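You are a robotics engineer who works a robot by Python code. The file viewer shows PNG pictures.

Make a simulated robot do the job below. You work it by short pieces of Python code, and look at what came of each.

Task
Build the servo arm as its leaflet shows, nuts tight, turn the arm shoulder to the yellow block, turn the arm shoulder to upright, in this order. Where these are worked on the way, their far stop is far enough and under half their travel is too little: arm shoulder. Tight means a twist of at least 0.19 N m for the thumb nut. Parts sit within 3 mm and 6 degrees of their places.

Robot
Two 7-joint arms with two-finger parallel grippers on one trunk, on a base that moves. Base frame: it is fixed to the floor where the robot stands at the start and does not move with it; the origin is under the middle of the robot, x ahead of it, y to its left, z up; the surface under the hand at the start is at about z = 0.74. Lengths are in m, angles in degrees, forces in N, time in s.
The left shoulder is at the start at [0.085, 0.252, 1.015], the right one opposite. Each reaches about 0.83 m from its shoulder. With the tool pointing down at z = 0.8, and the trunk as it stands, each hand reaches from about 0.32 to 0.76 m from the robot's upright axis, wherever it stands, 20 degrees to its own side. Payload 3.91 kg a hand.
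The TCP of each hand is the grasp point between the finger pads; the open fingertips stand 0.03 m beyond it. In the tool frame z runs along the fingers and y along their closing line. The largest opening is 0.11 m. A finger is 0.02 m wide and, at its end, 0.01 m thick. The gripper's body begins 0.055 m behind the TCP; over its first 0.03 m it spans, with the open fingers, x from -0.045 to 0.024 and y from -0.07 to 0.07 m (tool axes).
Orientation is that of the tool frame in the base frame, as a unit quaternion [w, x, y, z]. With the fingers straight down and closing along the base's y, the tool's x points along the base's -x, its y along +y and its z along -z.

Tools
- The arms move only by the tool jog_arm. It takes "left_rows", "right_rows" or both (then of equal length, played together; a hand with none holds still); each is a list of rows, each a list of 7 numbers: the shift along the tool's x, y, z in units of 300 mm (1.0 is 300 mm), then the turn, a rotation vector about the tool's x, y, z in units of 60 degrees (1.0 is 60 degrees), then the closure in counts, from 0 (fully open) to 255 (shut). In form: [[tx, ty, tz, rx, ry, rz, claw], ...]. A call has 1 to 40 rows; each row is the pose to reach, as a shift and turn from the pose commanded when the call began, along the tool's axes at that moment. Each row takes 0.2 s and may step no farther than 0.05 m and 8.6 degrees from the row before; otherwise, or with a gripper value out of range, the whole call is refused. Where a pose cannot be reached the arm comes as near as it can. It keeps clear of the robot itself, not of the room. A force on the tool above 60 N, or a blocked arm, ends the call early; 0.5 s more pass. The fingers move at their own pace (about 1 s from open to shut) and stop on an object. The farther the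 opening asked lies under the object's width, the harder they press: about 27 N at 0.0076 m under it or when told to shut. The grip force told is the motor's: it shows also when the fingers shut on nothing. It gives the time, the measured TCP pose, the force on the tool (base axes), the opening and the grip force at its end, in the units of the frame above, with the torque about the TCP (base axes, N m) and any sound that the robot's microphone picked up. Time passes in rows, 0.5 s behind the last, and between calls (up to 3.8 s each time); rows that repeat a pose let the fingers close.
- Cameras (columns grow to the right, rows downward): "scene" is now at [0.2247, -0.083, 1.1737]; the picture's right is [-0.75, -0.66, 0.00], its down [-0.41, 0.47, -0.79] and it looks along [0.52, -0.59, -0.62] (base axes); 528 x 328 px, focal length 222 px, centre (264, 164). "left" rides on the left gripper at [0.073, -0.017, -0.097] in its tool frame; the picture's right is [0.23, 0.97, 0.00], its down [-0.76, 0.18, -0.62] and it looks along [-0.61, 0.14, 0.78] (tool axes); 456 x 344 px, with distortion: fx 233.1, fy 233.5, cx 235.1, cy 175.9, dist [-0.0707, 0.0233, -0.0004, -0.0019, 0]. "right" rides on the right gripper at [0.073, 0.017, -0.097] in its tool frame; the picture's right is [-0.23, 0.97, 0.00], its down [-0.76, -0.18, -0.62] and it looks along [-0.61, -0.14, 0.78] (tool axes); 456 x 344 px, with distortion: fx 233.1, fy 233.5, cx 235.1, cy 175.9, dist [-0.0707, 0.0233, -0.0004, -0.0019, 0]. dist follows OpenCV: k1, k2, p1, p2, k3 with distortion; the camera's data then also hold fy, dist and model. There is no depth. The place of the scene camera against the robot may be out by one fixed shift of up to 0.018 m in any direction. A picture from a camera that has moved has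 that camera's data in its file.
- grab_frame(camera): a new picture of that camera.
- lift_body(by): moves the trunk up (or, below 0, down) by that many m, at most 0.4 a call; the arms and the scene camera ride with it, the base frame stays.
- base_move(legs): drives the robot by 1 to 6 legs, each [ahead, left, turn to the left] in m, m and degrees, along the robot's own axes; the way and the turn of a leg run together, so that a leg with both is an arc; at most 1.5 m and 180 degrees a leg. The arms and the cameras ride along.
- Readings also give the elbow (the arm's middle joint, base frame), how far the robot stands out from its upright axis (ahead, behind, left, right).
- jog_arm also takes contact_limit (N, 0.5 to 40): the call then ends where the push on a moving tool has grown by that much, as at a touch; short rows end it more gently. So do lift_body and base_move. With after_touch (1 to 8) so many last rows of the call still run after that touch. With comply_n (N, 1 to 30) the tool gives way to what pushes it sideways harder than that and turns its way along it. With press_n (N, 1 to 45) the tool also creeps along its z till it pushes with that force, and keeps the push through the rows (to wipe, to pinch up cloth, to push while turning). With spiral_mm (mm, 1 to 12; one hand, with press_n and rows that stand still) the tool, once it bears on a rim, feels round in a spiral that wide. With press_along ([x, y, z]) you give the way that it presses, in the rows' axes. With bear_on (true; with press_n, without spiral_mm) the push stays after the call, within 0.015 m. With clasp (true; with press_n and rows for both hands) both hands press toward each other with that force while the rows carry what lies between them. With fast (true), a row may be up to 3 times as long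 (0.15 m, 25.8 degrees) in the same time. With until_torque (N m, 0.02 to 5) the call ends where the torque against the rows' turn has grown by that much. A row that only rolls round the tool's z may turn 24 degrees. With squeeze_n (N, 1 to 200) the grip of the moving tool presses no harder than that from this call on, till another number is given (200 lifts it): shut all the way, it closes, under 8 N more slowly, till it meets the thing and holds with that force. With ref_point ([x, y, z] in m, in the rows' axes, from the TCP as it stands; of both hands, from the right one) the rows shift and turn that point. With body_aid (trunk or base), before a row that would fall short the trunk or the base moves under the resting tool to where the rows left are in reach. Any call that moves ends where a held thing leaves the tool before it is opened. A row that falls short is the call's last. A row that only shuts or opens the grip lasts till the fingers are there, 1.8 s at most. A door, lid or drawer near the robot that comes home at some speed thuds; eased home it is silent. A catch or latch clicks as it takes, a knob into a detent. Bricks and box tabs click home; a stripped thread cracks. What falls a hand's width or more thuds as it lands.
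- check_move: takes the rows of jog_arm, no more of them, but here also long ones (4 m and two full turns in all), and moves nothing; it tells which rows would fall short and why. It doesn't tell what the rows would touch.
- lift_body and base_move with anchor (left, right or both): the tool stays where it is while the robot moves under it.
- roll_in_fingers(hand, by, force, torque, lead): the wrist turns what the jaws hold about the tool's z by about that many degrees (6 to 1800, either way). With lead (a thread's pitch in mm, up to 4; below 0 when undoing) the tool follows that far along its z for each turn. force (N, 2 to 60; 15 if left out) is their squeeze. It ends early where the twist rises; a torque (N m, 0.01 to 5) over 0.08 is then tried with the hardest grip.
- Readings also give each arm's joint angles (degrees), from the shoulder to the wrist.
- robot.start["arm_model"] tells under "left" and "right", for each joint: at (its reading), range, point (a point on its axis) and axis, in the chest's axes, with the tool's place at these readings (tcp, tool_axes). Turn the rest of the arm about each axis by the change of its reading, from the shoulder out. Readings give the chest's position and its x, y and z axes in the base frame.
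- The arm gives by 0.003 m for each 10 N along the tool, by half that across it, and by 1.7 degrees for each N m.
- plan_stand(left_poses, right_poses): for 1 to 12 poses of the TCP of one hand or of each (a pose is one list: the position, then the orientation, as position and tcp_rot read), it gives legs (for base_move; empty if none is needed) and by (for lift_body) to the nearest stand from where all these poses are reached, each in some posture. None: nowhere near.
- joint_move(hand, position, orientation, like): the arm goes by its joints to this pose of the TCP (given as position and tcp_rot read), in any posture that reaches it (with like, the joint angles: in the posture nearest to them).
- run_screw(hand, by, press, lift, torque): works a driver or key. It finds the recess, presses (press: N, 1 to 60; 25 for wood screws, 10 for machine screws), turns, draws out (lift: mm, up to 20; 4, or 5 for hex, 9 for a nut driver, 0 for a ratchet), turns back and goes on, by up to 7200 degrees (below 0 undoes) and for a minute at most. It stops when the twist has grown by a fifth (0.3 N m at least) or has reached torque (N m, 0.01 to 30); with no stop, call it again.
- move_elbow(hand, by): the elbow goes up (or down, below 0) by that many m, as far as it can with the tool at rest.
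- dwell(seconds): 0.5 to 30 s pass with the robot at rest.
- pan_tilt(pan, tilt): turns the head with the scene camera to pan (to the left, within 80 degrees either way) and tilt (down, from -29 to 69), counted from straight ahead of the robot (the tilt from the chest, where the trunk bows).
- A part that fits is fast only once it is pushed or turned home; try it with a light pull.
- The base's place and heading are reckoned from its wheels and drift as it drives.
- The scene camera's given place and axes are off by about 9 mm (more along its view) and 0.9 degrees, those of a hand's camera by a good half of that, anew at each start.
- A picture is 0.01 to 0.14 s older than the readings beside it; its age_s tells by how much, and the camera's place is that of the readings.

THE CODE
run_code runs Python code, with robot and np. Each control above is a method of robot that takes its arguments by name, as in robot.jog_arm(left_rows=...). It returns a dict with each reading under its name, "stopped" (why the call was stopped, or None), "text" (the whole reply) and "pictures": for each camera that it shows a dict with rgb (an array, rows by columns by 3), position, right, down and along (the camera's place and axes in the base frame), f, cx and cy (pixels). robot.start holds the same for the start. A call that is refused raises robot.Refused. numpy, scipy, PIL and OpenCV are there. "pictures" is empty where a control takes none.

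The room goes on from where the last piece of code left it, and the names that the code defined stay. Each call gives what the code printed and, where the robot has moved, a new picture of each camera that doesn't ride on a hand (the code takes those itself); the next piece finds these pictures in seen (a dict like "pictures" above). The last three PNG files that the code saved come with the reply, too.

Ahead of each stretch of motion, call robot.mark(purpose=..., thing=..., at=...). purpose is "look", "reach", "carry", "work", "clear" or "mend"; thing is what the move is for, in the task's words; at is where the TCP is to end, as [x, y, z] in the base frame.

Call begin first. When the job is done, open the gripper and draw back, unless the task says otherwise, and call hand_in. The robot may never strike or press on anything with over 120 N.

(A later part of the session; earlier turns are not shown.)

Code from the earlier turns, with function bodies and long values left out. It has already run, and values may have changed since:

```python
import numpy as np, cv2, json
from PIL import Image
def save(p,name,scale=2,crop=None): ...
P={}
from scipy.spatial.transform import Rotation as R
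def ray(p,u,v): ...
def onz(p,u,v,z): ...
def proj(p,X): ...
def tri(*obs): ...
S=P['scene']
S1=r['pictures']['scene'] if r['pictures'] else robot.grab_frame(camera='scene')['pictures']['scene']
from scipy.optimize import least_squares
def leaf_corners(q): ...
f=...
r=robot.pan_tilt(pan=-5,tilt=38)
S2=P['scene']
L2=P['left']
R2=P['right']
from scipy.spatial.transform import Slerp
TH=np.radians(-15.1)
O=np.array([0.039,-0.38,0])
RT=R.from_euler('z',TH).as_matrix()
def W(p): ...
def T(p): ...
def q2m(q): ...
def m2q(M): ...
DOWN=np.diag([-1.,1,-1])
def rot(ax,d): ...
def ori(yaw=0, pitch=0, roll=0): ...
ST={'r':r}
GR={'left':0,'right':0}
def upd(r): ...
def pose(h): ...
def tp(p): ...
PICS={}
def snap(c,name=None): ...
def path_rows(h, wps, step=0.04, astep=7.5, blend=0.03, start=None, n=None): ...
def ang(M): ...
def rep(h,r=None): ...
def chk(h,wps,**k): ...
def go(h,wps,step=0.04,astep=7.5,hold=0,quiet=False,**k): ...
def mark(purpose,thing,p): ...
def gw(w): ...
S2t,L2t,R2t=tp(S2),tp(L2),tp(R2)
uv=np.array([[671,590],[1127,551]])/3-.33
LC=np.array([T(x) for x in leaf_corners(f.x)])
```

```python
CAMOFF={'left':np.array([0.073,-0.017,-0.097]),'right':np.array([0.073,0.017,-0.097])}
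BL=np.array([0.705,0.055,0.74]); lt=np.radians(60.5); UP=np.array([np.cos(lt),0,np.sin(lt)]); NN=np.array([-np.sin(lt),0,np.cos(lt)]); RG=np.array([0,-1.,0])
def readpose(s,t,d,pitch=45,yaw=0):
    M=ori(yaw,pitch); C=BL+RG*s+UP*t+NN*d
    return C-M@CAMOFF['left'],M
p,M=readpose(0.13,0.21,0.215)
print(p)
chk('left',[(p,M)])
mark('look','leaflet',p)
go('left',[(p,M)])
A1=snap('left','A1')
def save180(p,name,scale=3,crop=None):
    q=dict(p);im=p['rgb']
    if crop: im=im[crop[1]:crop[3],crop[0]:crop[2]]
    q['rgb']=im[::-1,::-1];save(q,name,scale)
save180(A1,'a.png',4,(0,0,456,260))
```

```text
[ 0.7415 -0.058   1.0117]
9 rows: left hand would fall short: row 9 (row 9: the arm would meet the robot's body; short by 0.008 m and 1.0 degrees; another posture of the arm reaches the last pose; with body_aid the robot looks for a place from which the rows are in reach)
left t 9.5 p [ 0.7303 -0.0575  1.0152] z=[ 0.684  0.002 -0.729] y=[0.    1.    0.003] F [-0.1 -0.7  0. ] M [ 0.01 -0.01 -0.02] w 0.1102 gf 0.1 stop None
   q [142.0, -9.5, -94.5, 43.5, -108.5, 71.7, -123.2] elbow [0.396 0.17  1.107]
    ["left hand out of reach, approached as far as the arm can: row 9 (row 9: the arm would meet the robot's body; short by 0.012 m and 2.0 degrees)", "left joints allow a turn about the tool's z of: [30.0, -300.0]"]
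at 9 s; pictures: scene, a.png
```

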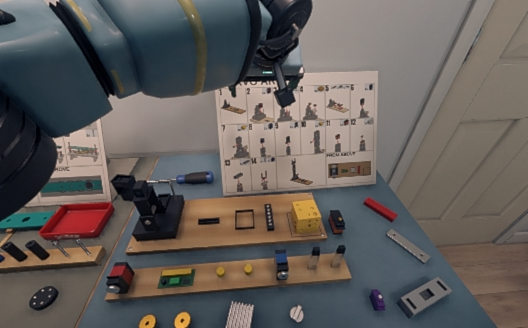

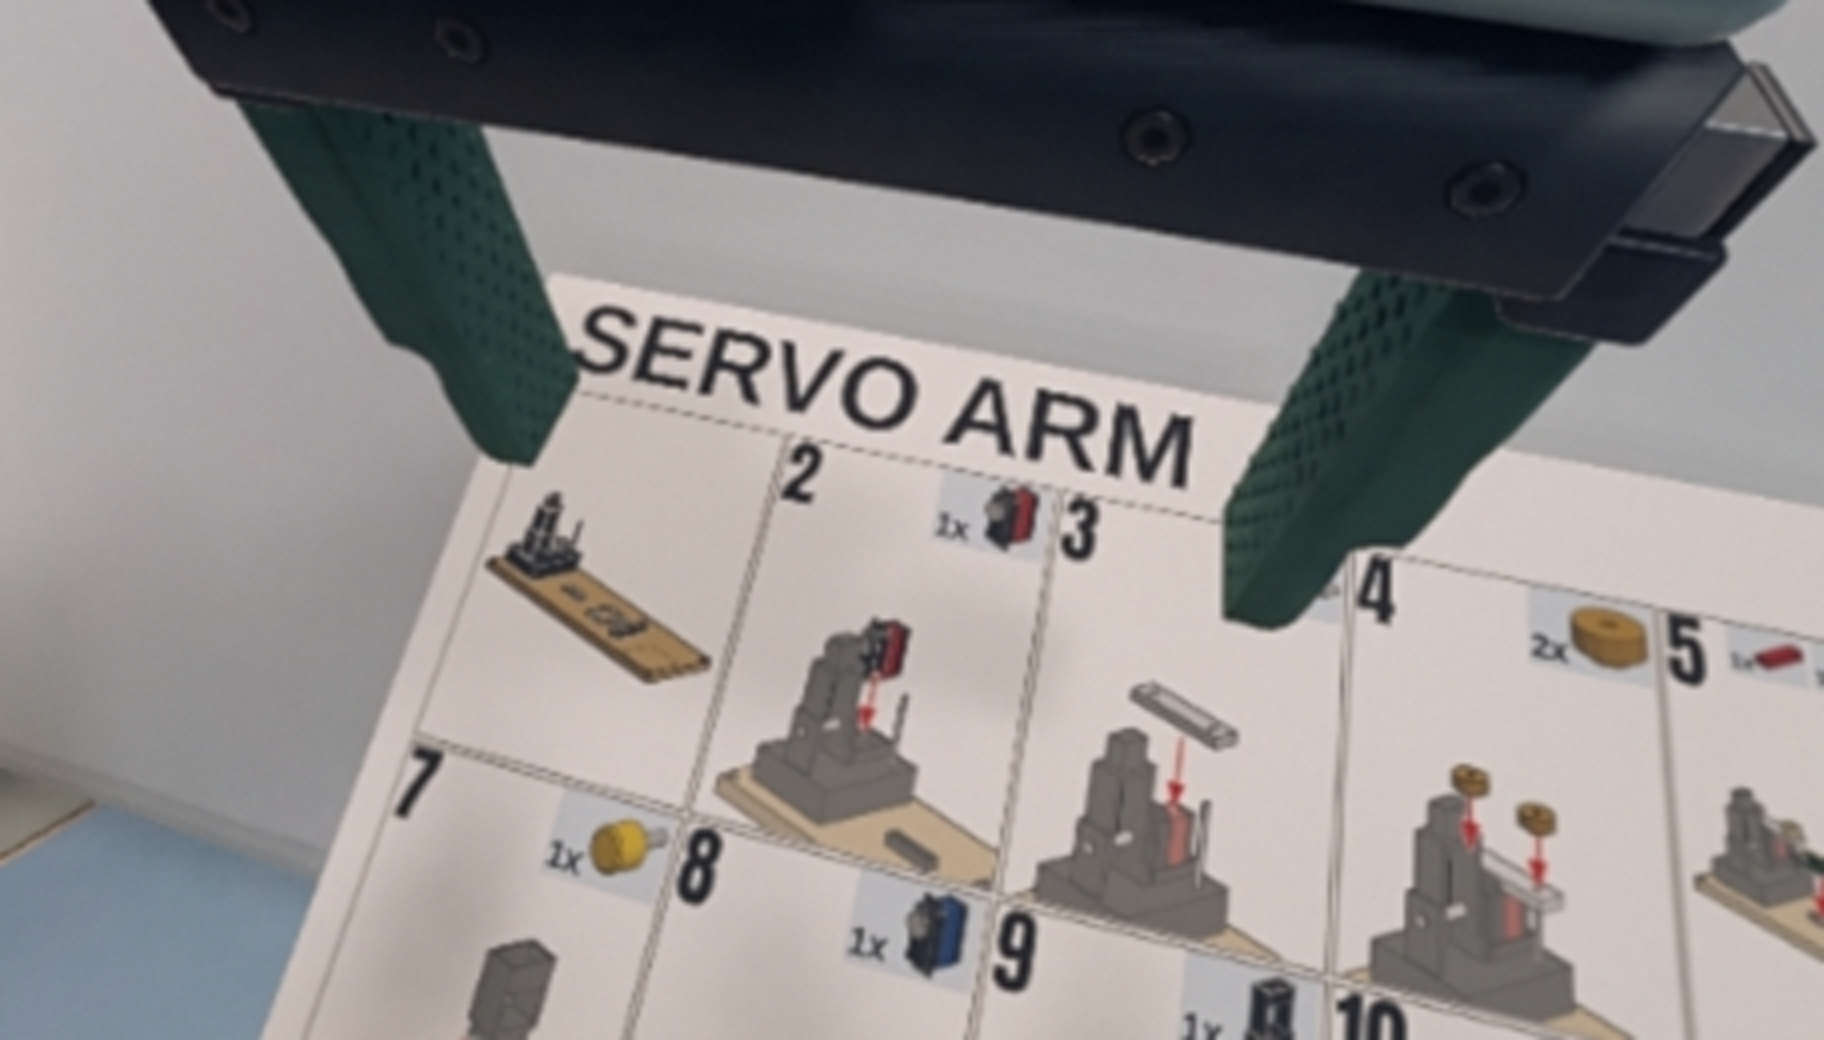

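```python
def u180(x,y,scale=4,crop=(0,0,456,260)):
    return crop[2]-(x/scale)-0.5, crop[3]-(y/scale)-0.5
def rect(p,o,ex,ey,w,h,res=0.00025):
    xs=np.arange(0,w,res);ys=np.arange(0,h,res)
    X=o+xs[None,:,None]*ex+ys[:,None,None]*ey
    uv=proj(p,X.reshape(-1,3)).reshape(len(ys),len(xs),2).astype(np.float32)
    return cv2.remap(p['rgb'],uv[...,0],uv[...,1],cv2.INTER_LANCZOS4)
def onplane(p,u,v,o,n):
    c,d=ray(p,u,v); return c+d*((o-c)@n)/(d@n)
for n,x in {'TL':(550,272),'c1':(415,737),'c2':(690,815),'c3':(997,898),'c4':(1330,982),'t2':(785,436),'t3':(1060,490),'t4':(1352,548),'t5':(1660,610)}.items():
    X=onplane(A1,*u180(*x),BL,NN); print(n,X,(X-BL)@RG,(X-BL)@UP)
Image.fromarray(rect(A1,BL+UP*0.31-RG*0.01,RG,-UP,0.32,0.2,0.0002)).save('a.png')
for s,t,d,pi,yaw in [(0.14,0.14,0.185,45,-10),(0.30,0.19,0.185,42,-25),(0.3,0.1,0.185,42,-25),(0.13,0.06,0.185,40,-10)]:
    p,M=readpose(s,t,d,pi,yaw);print(p);chk('left',[(p,M)])
```

```text
TL [0.8512 0.0552 0.9984] -0.00016049951328172413 0.2969377023953947
c1 [0.7909 0.0467 0.8919] 0.00831711557450237 0.17450514255778504
c2 [ 0.7909 -0.0231  0.8918] 0.07813761811447353 0.17438110479069605
c3 [ 0.7906 -0.093   0.8912] 0.14799482682412418 0.1737470912951643
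c4 [ 0.7902 -0.1628  0.8906] 0.21783562851783198 0.17306046114344759
t2 [ 0.8352 -0.0225  0.9701] 0.07747853810168642 0.26435071050618253
t3 [ 0.8352 -0.0925  0.9702] 0.14751346891837977 0.26449729650095316
t4 [ 0.8351 -0.1624  0.9699] 0.21736128553813805 0.26412878318725275
t5 [ 0.8347 -0.2327  0.9692] 0.28768855933864074 0.2633878906703538
[ 0.7343 -0.0891  0.936 ]
3 rows: every row is in reach
[ 0.7527 -0.2799  0.9732]
6 rows: left hand would fall short: row 1, 2, 3, 4, 5, 6 (row 1: the arm would meet the robot's body; short by 0.037 m and 4.0 degrees; no clear posture reaches the last pose from here; it does with the base 0.141 m ahead and -0.141 to the left; with body_aid the robot looks for a place from which the rows are in reach)
[ 0.7084 -0.2799  0.8949]
7 rows: left hand would fall short: row 1, 2, 3, 4, 5, 6, 7 (row 1: the arm would meet the robot's body; short by 0.034 m and 3.0 degrees; no clear posture reaches the last pose from here; it does with the base 0.0 m ahead and -0.2 to the left; with body_aid the robot looks for a place from which the rows are in reach)
[ 0.693  -0.0788  0.8559]
5 rows: every row is in reach
at 9 s; pictures: scene, a.png
```

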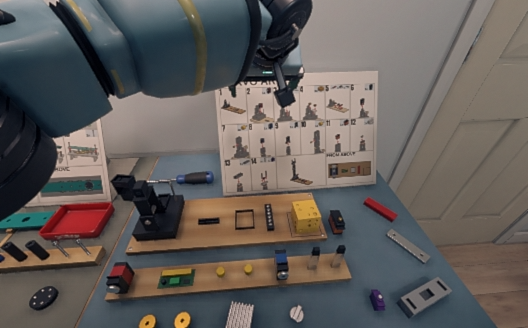

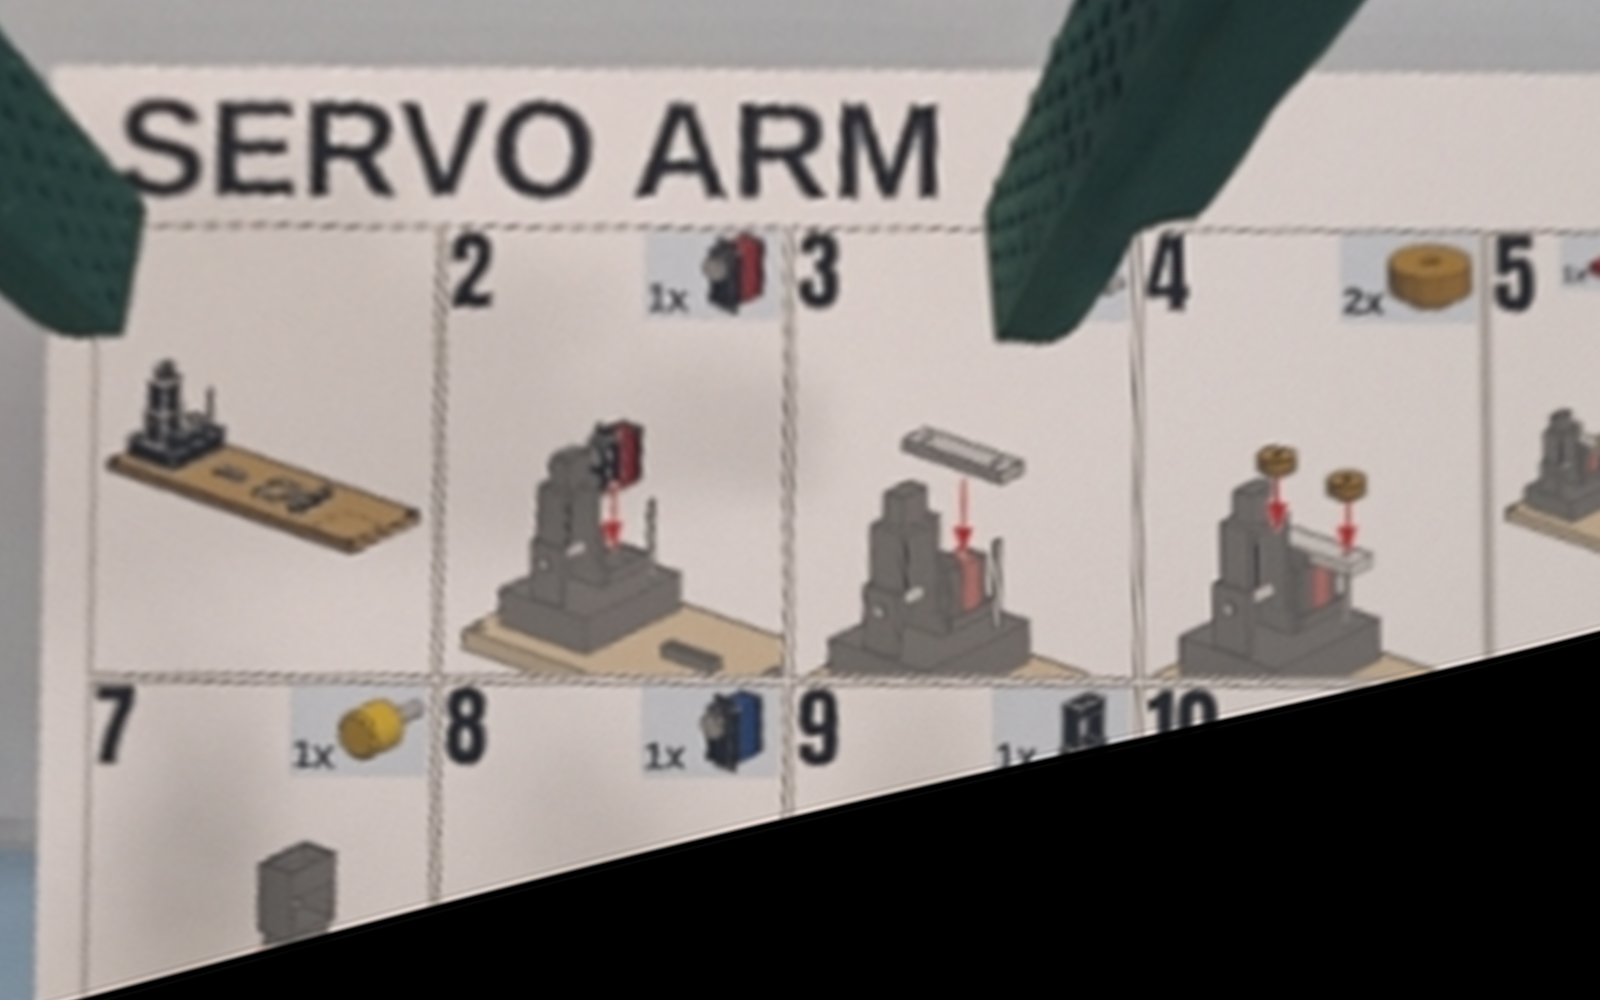

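```python
p,M=readpose(0.14,0.145,0.185,47,-10)
r=chk('left',[(p,M)])
if 'every row' in r['text']:
    mark('look','leaflet',p)
    go('left',[(p,M)])
    A2=snap('left','A2')
    Image.fromarray(rect(A2,BL+UP*0.23-RG*0.0,RG,-UP,0.34,0.19,0.0002)).save('a.png')
```

```text
2 rows: every row is in reach
left t 10.3 p [ 0.7377 -0.0899  0.9443] z=[ 0.725 -0.129 -0.677] y=[ 0.171  0.985 -0.005] F [-0.3 -0.9  0. ] M [ 0.03  0.01 -0.03] w 0.1102 gf 0.1 stop None
   q [135.2, -8.4, -97.9, 49.2, -114.7, 59.4, -122.0] elbow [0.408 0.176 1.067]
    ["left joints allow a turn about the tool's z of: [50.0, -310.0]"]
at 10 s; pictures: scene, a.png
```

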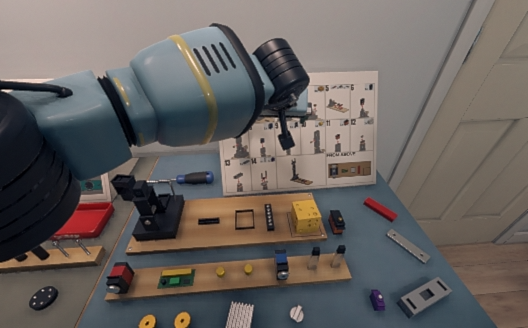

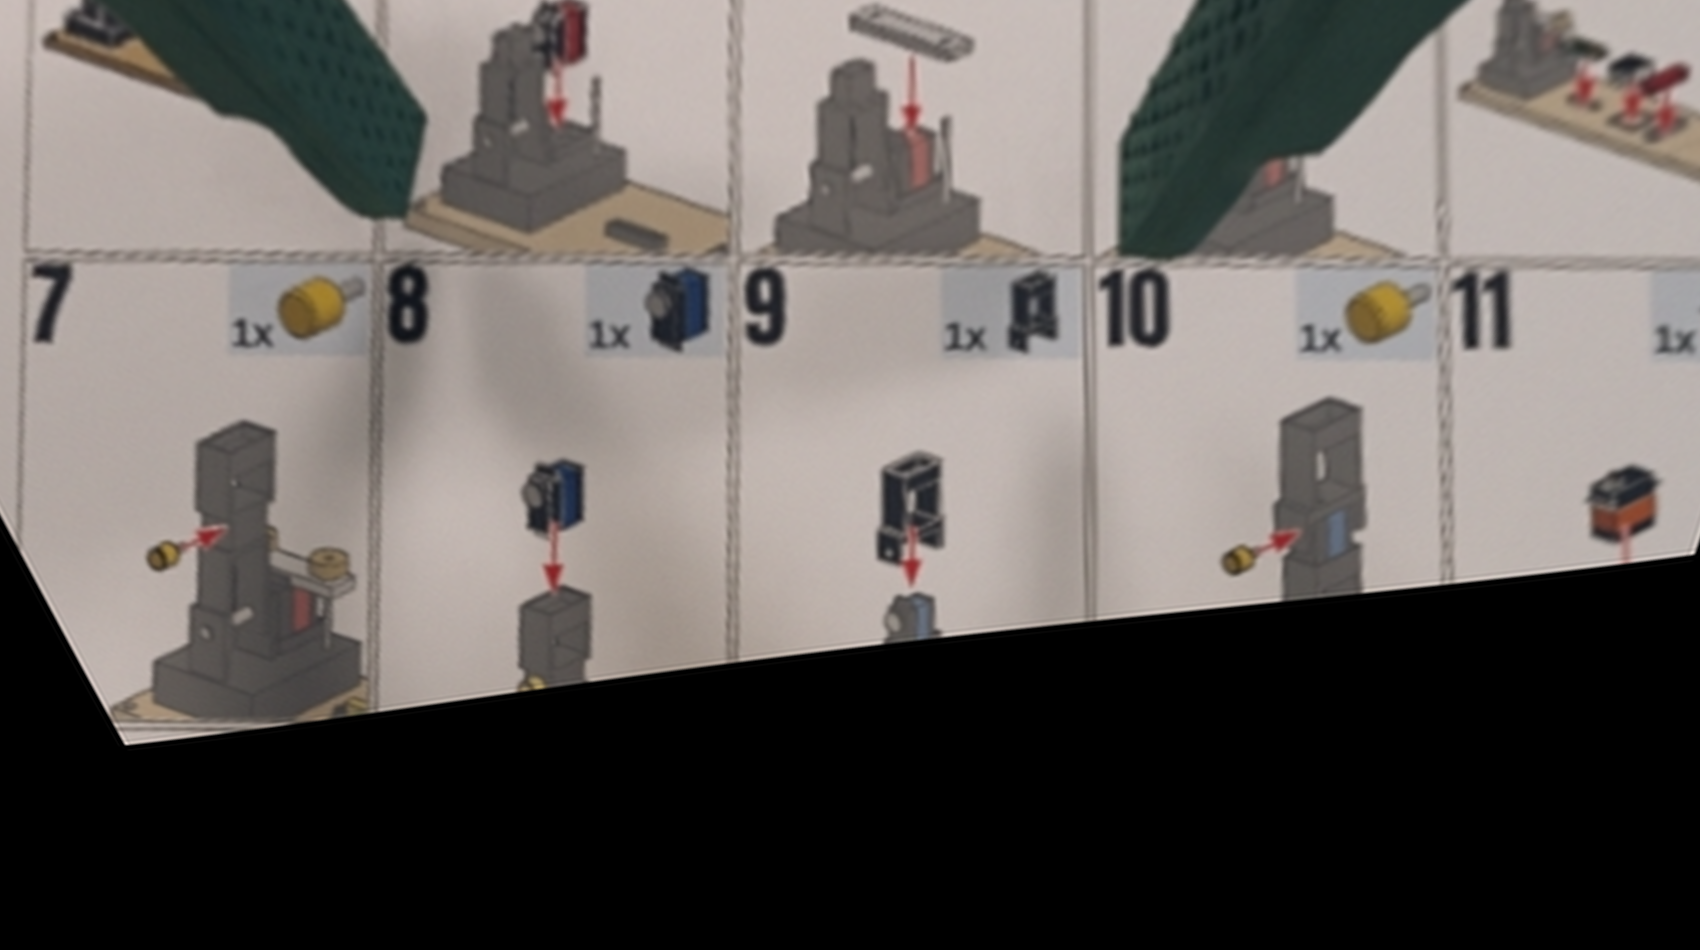

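```python
p,M=readpose(0.16,0.065,0.185,43,-12)
r=chk('left',[(p,M)])
if 'every row' in r['text']:
    mark('look','leaflet',p)
    go('left',[(p,M)])
    A3=snap('left','A3')
    Image.fromarray(rect(A3,BL+UP*0.16-RG*0.0,RG,-UP,0.36,0.17,0.0002)).save('a.png')
    save180(A3,'b.png',4)
```

```text
3 rows: every row is in reach
left t 11.2 p [ 0.6976 -0.1109  0.8661] z=[ 0.664 -0.139 -0.734] y=[0.211 0.977 0.007] F [-0.3  1.1 -0.2] M [-0.02  0.   -0.02] w 0.1102 gf 0.1 stop None
   q [130.3, -8.1, -101.3, 57.4, -117.4, 59.8, -115.2] elbow [0.409 0.175 1.04 ]
    ["left joints allow a turn about the tool's z of: [60.0, -310.0]"]
at 11 s; pictures: scene, a.png, b.png
```

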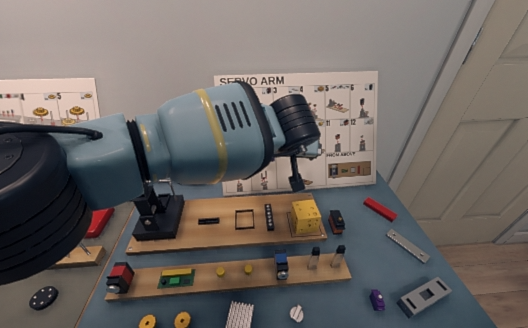

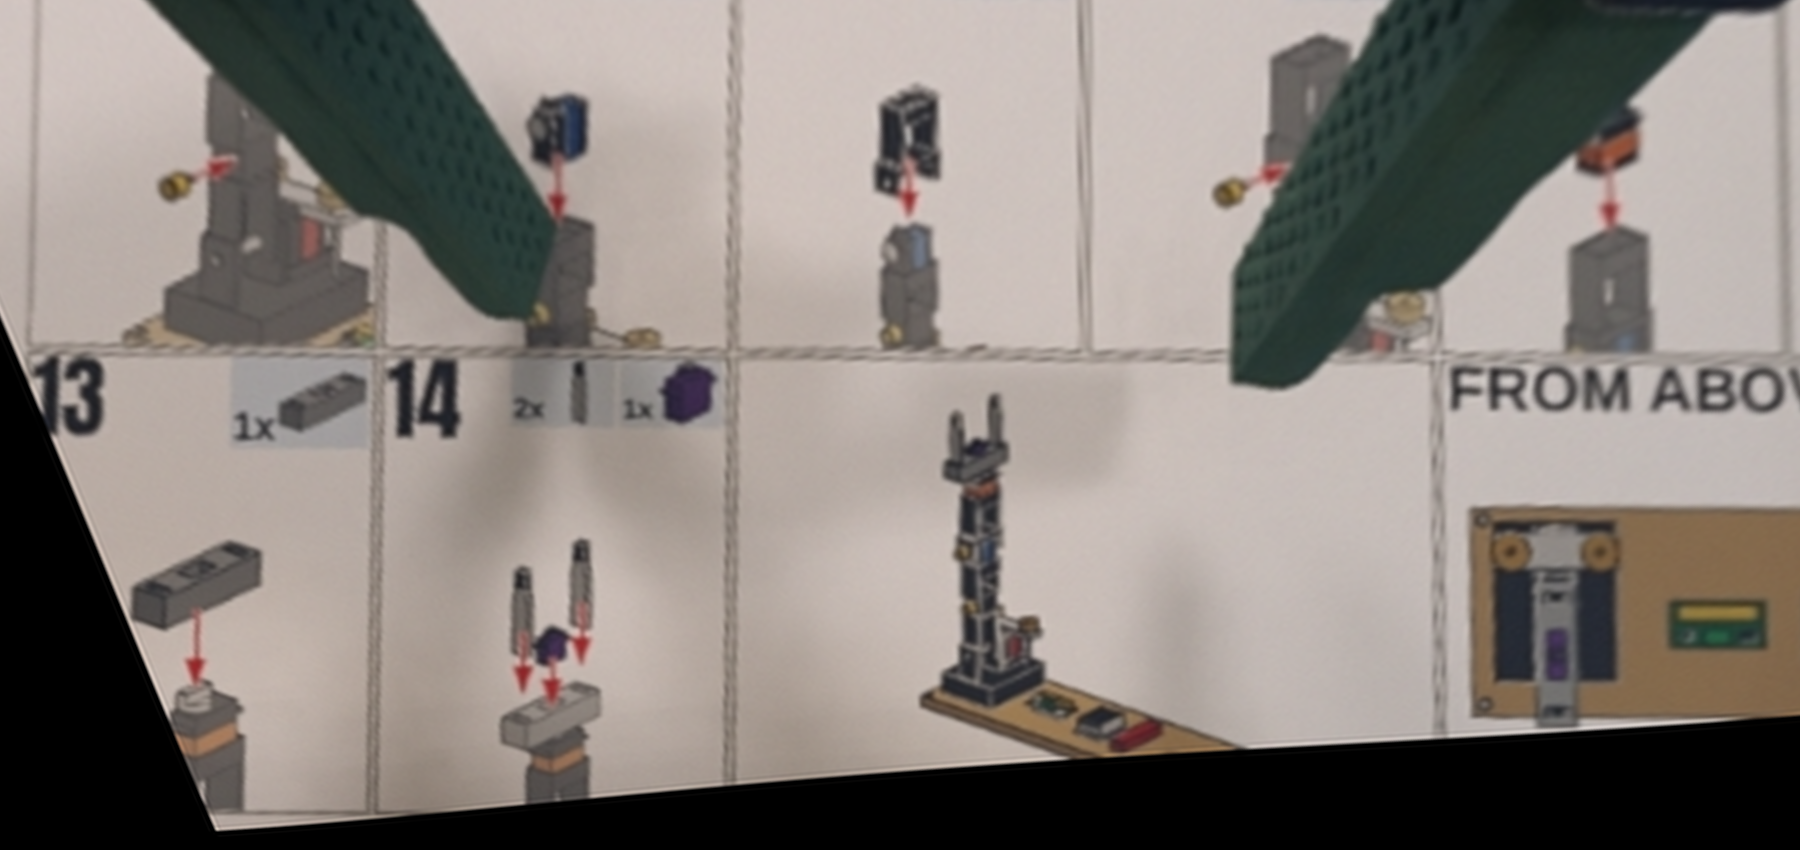

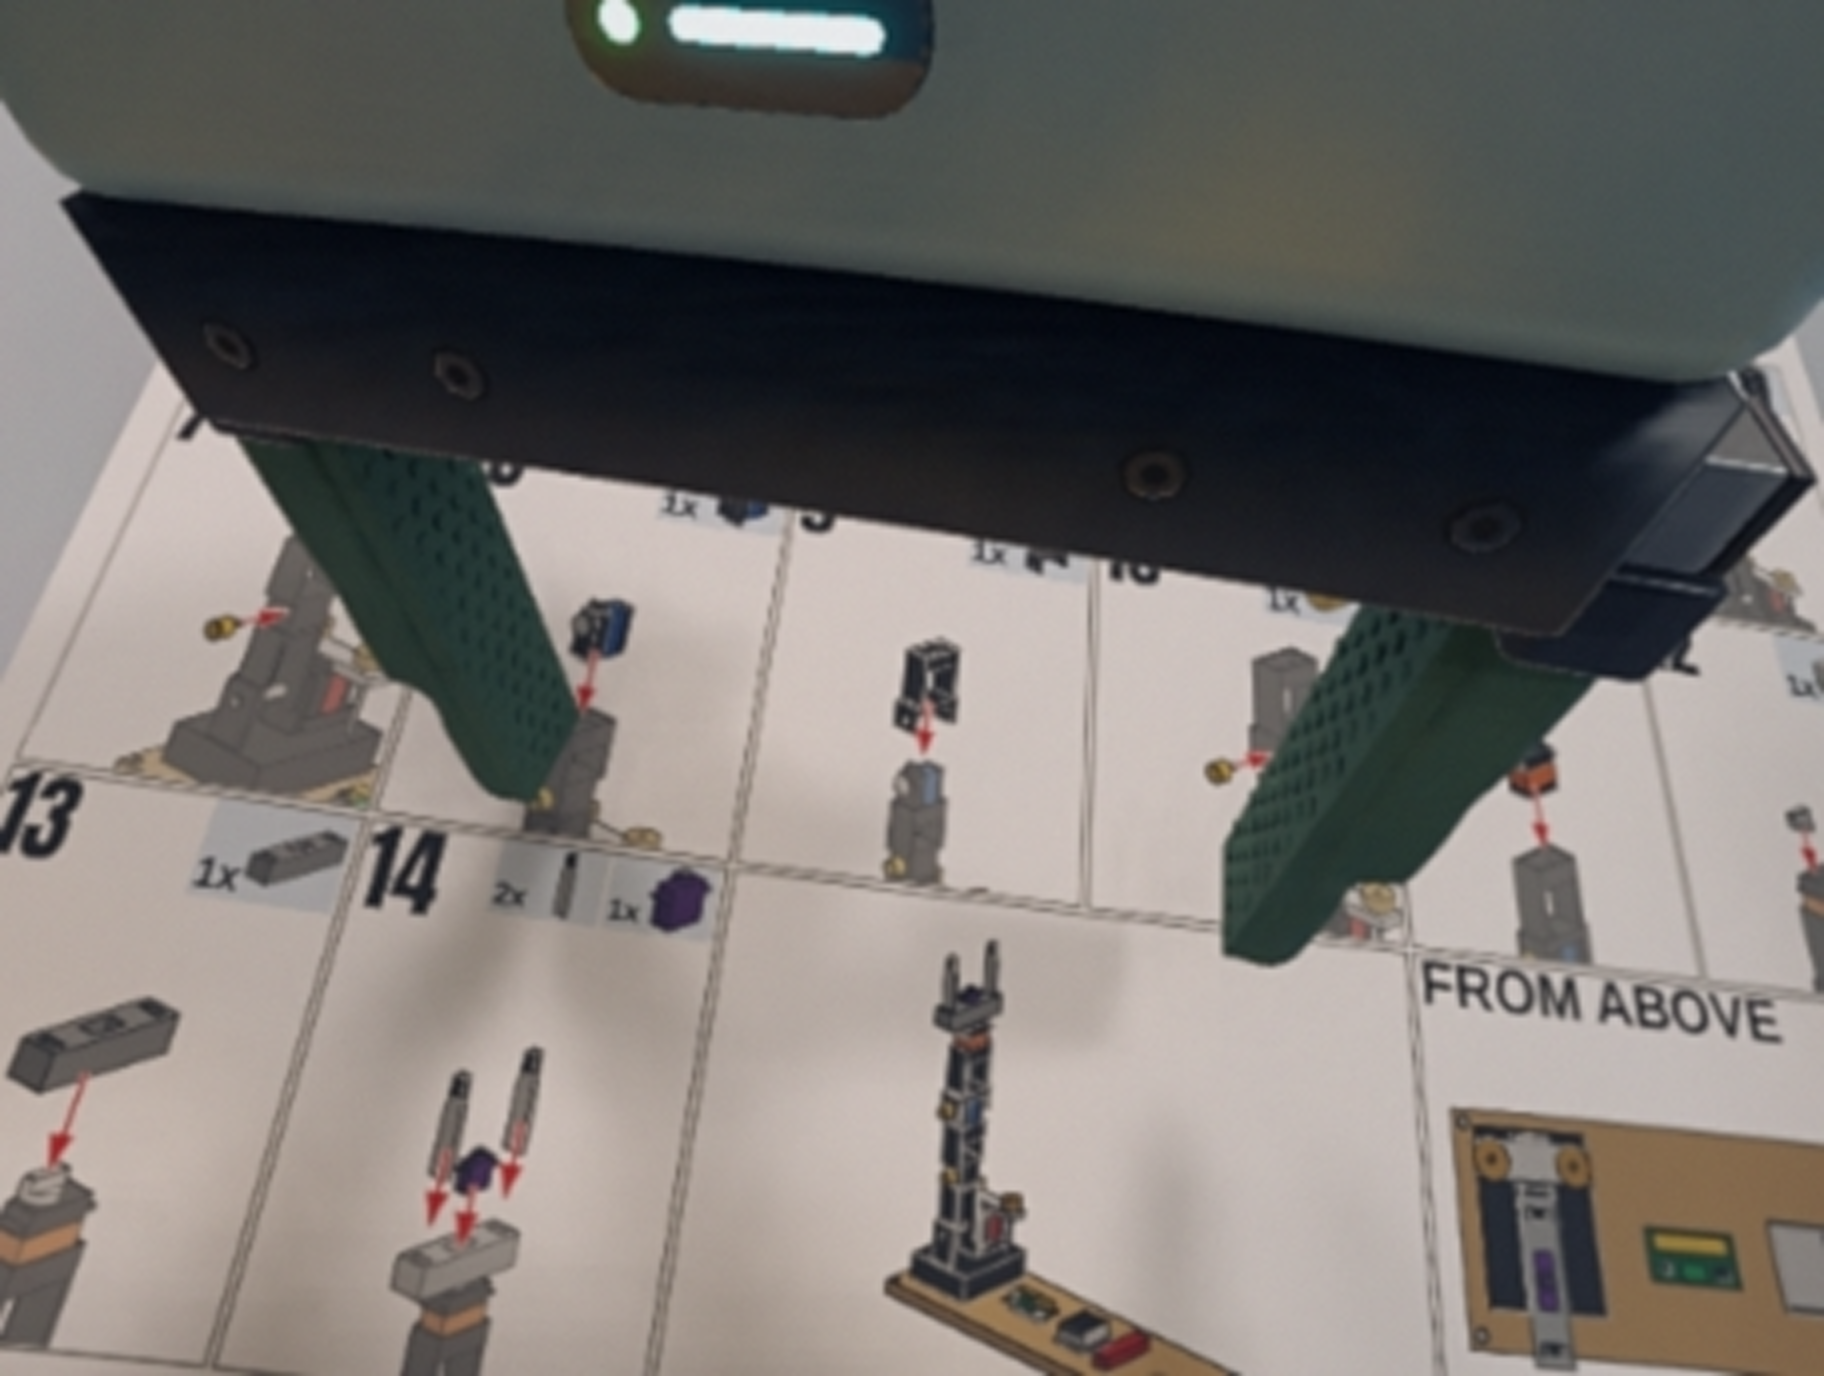

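```python
ims=[rect(A,BL+UP*0.27+RG*0.28,RG,-UP,0.16,0.275,0.00028) for A in (A1,A2,A3)]
Image.fromarray(np.hstack(ims)).save('a.png')
def readpose_r(s,t,d,pitch=45,yaw=0):
    M=ori(yaw,pitch); C=BL+RG*s+UP*t+NN*d
    return C-M@CAMOFF['right'],M
for a in [(0.36,0.2,0.175,48,10),(0.36,0.12,0.175,46,10),(0.36,0.05,0.18,43,10)]:
    p,M=readpose_r(*a);print(p);chk('right',[(p,M)])
```

```text
[ 0.7732 -0.3007  0.9896]
11 rows: every row is in reach
[ 0.7334 -0.3008  0.9157]
11 rows: every row is in reach
[ 0.6936 -0.301   0.851 ]
11 rows: every row is in reach
at 11 s; pictures: scene, a.png
```

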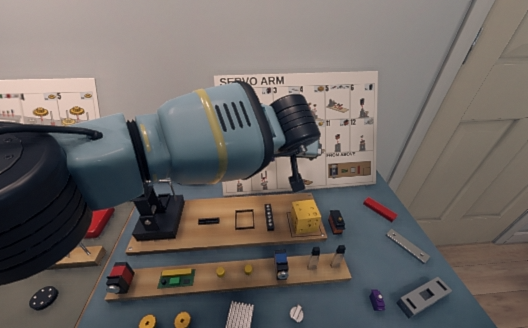

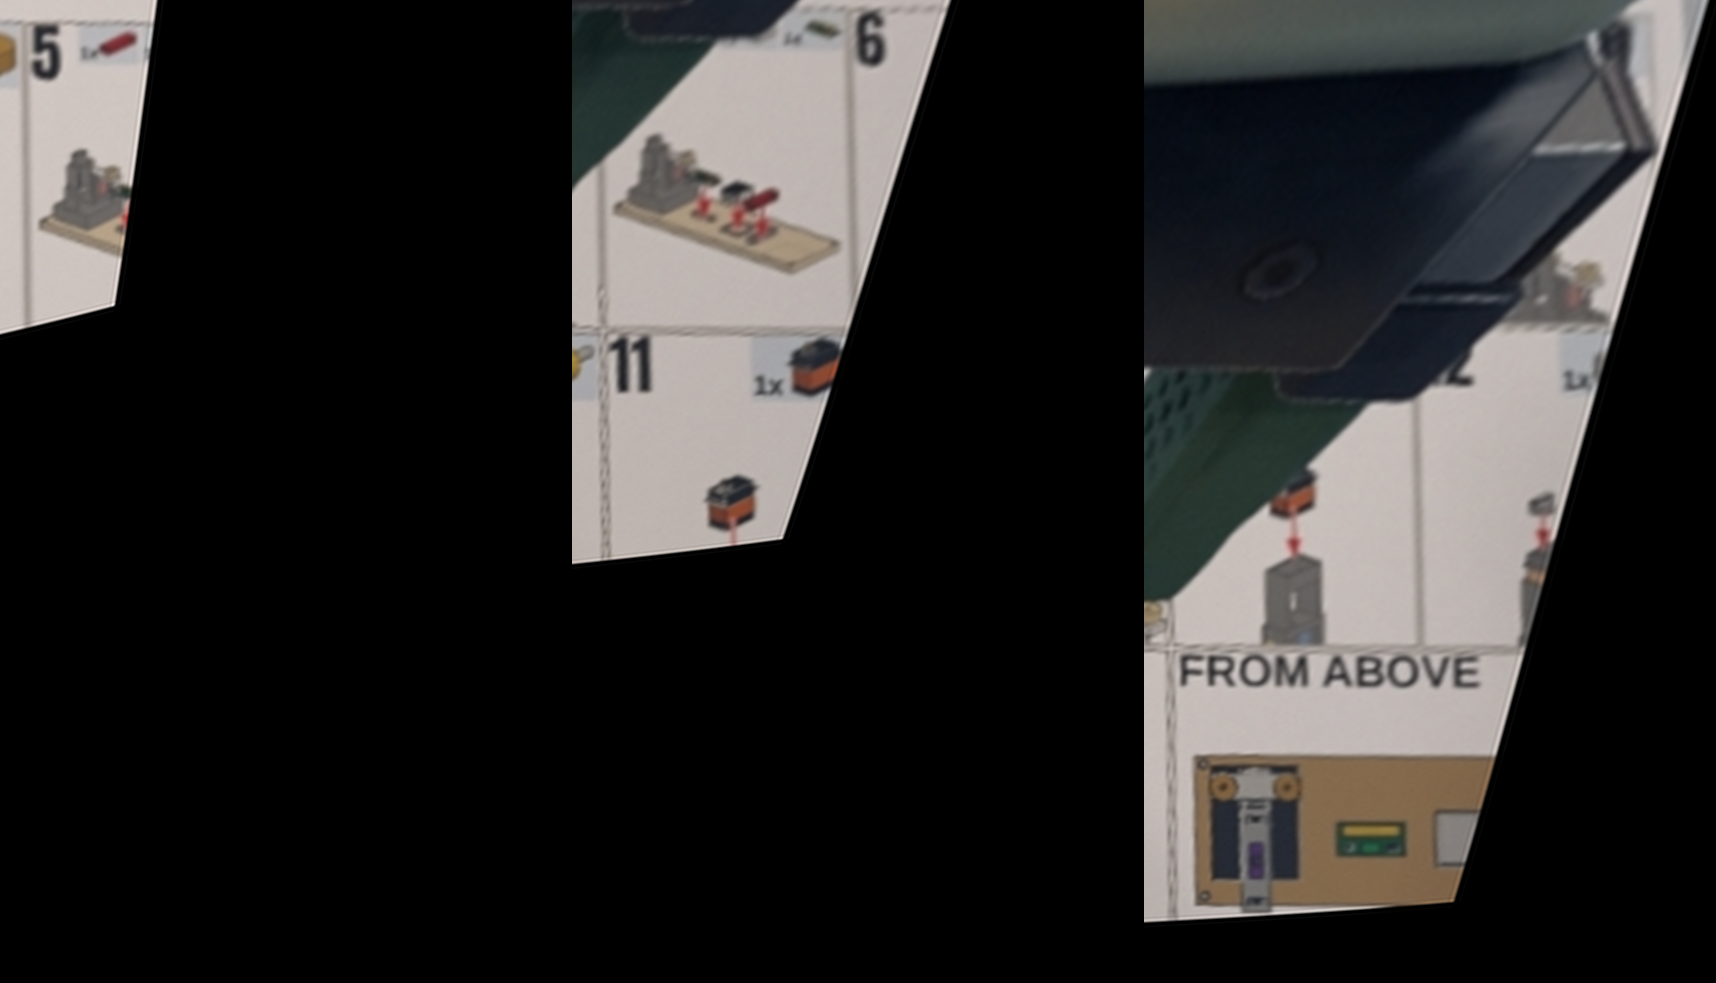

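```python
def rows2(lw,rw,step=0.04,astep=7.5):
    a,ga=path_rows('left',lw,step,astep);b,gb=path_rows('right',rw,step,astep)
    n=max(len(a),len(b))
    a,ga=path_rows('left',lw,step,astep,n=n);b,gb=path_rows('right',rw,step,astep,n=n)
    return a,b,ga,gb
def go2(lw,rw,step=0.04,astep=7.5,check=True,**k):
    a,b,ga,gb=rows2(lw,rw,step,astep)
    if check:
        t=robot.check_move(left_rows=a,right_rows=b)['text']
        if 'every row' not in t: print('NOT MOVED',t); return None
    r=upd(robot.jog_arm(left_rows=a,right_rows=b,**k));GR['left']=int(ga);GR['right']=int(gb)
    rep('left');rep('right');return r
def gos(h,wps,step=0.04,astep=7.5,**k):
    rows,g=path_rows(h,wps,step,astep)
    t=robot.check_move(**{h+'_rows':rows})['text']
    if 'every row' not in t: print('NOT MOVED',t); return None
    return go(h,wps,step,astep,**k)
p,M=readpose_r(0.36,0.185,0.18,49,8)
mark('look','leaflet and servo base',p)
r=go2([((0.62,-0.02,0.95),ori(5,20)),((0.57,0.12,0.96),ori(30,0))],[(p,M)])
if r:
    B1=snap('right','B1');C1=snap('left','C1')
    Image.fromarray(rect(B1,BL+UP*0.30+RG*0.2,RG,-UP,0.25,0.2,0.00018)).save('a.png')
    save180(C1,'b.png',4,(0,0,456,260))
```

```text
left t 14.1 p [0.5679 0.1195 0.9598] z=[-0.001 -0.003 -1.   ] y=[-0.502  0.865 -0.002] F [ 0.4  0.6 -0.4] M [ 0.02 -0.04  0.  ] w 0.1102 gf 0.1 stop None
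   q [138.4, 24.8, -86.9, 83.3, -78.6, 99.9, -90.1] elbow [0.39  0.365 1.089]
    ["left joints allow a turn about the tool's z of: [80.0, -280.0]", "right joints allow a turn about the tool's z of: [140.0, -200.0]"]
right t 14.1 p [ 0.7608 -0.3034  0.9848] z=[ 0.749  0.104 -0.654] y=[-0.138  0.99   0.   ] F [-0.2  0.3 -0.5] M [0.04 0.01 0.02] w 0.1101 gf 0.2 stop None
   q [-24.6, 141.7, 53.4, 75.0, 92.8, -36.5, 32.8] elbow [ 0.329 -0.437  1.14 ]
    ["left joints allow a turn about the tool's z of: [80.0, -280.0]", "right joints allow a turn about the tool's z of: [140.0, -200.0]"]
at 14 s; pictures: scene, a.png, b.png
```

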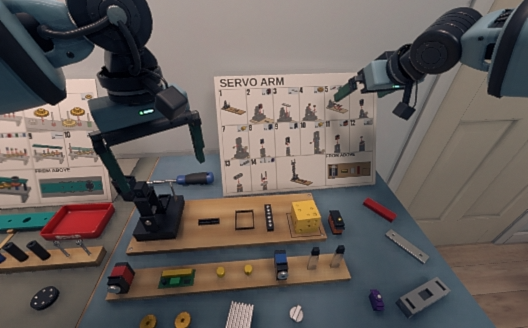

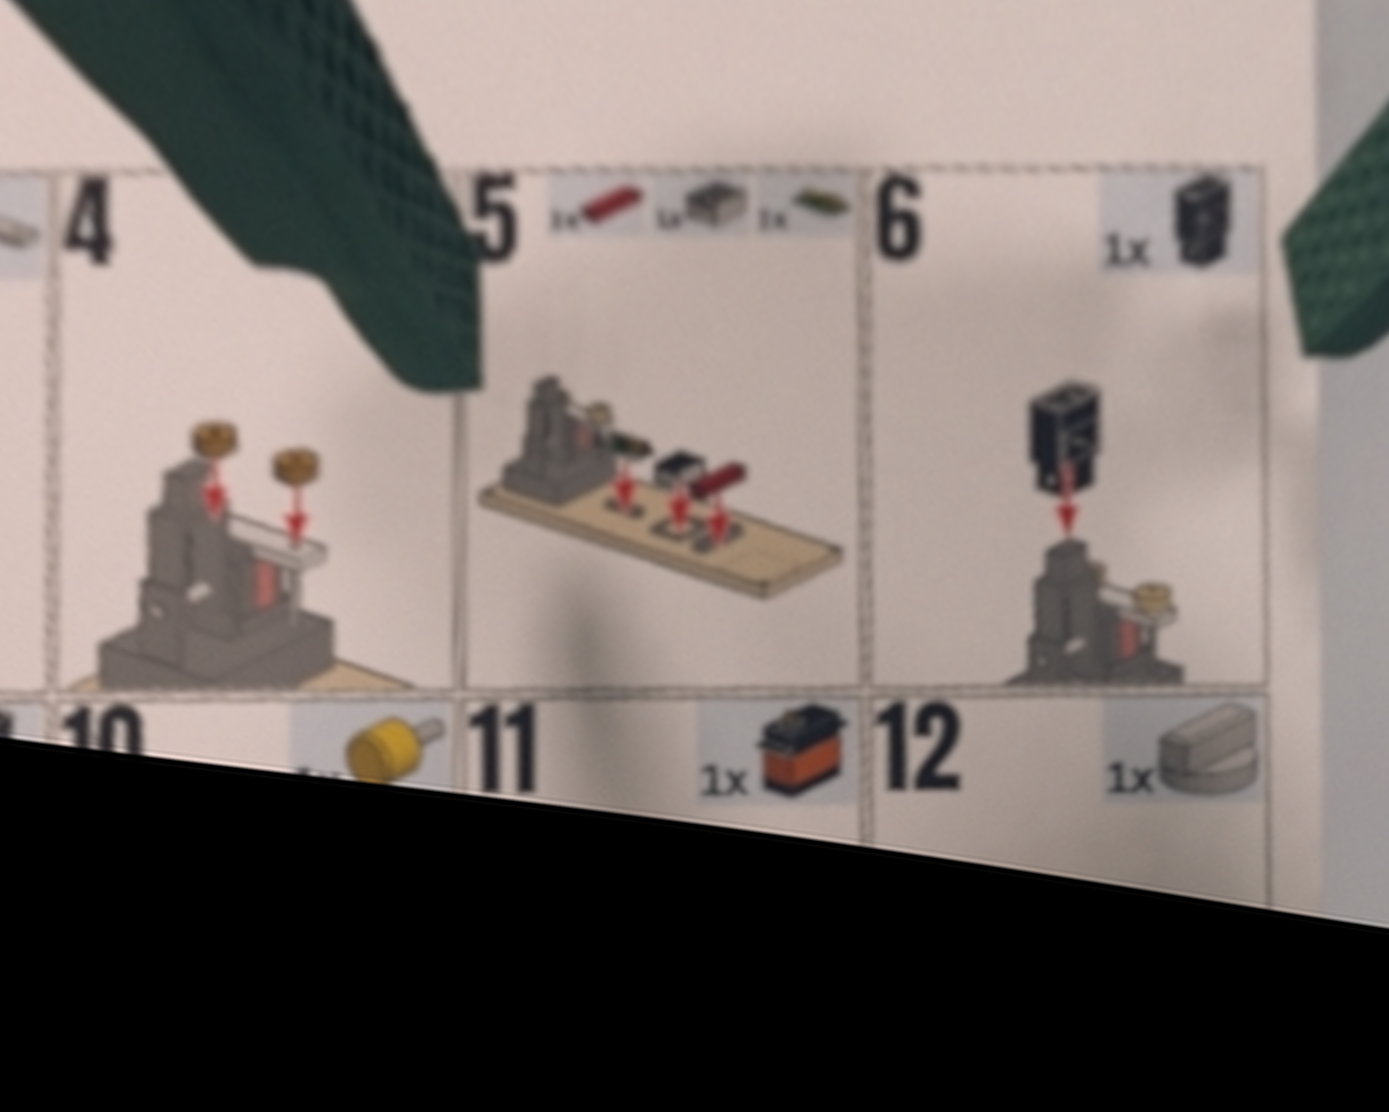

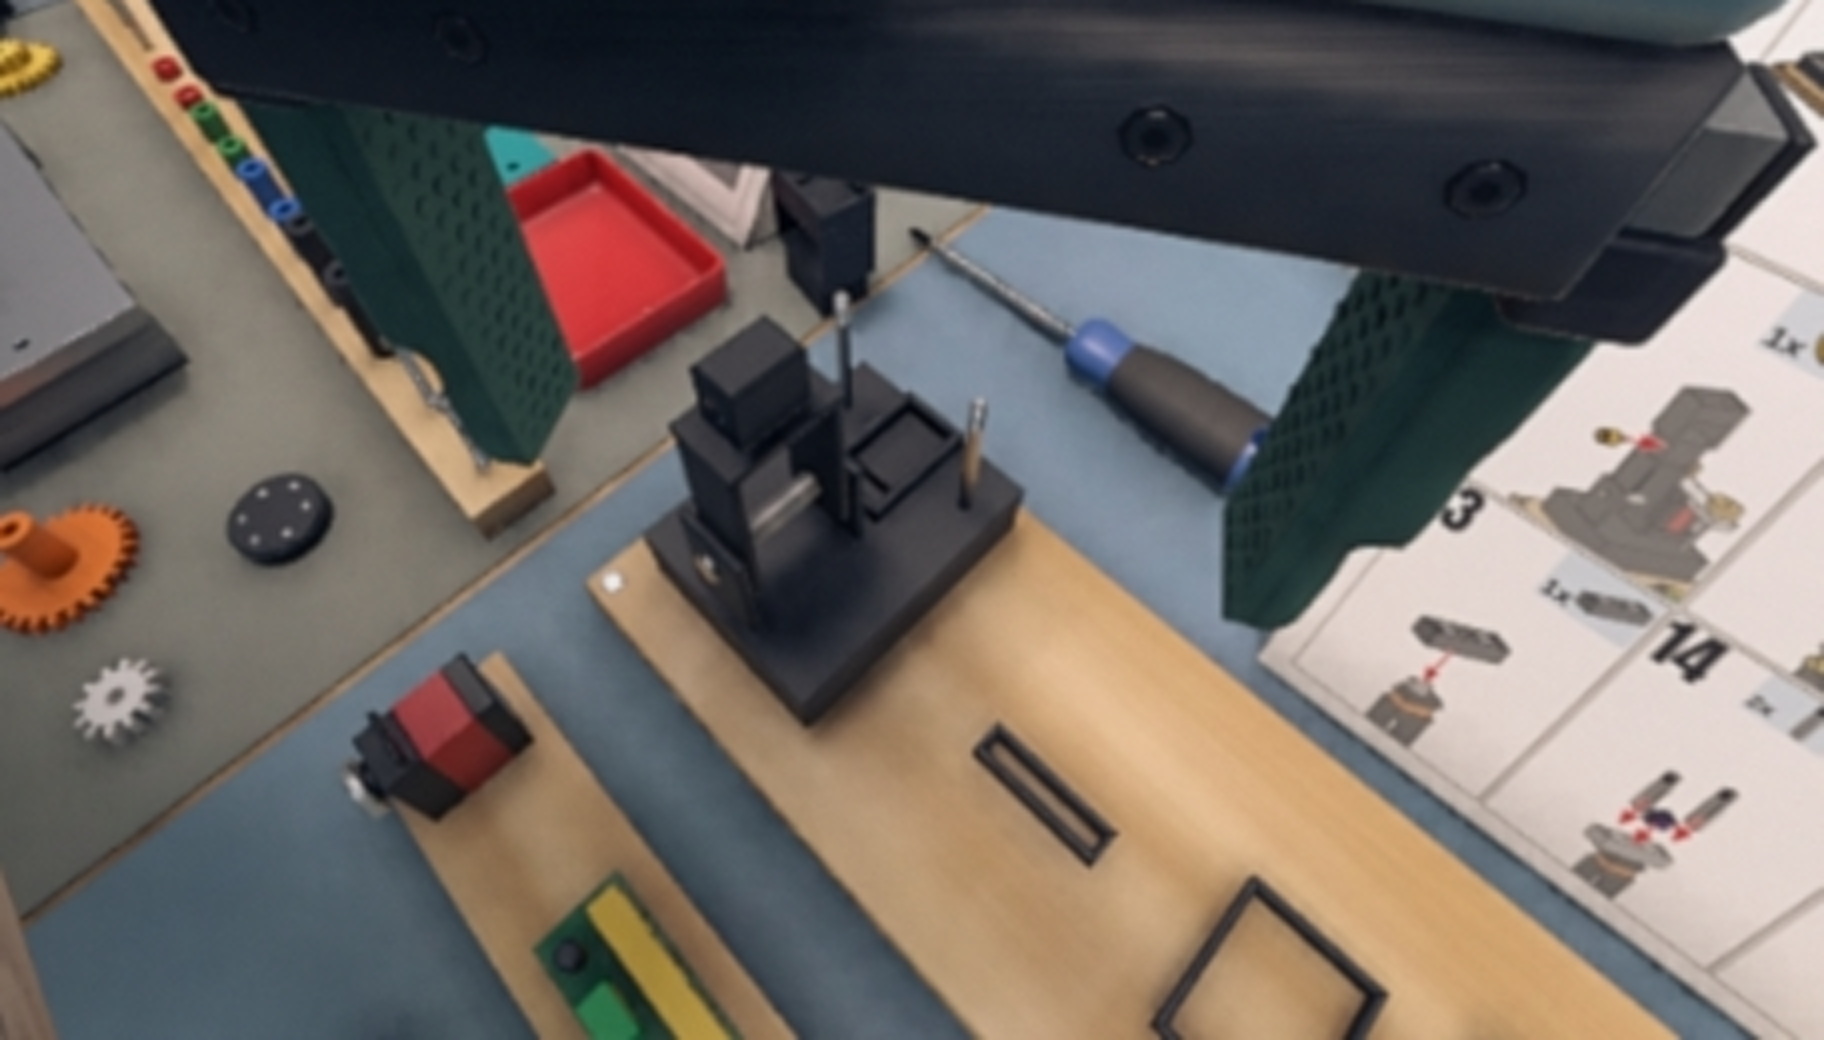

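```python
p,M=readpose_r(0.355,0.06,0.185,43,8)
mark('look','leaflet',p)
r=gos('right',[(p,M)])
if r:
    B2=snap('right','B2')
    Image.fromarray(rect(B2,BL+UP*0.18+RG*0.2,RG,-UP,0.25,0.19,0.00016)).save('a.png')
    S3=snap('scene','S3');save(S3,'b.png',3)
```

```text
right t 15.4 p [ 0.6962 -0.302   0.8607] z=[ 0.673  0.1   -0.733] y=[-0.147  0.989  0.   ] F [ 0.  -0.8  0.8] M [-0.02 -0.01 -0.02] w 0.1101 gf 0.3 stop None
   q [-27.0, 135.7, 45.6, 92.8, 73.6, -32.4, 53.6] elbow [ 0.32  -0.469  1.114]
    ["right joints allow a turn about the tool's z of: [130.0, -230.0]"]
at 15 s; pictures: scene, a.png, b.png
```

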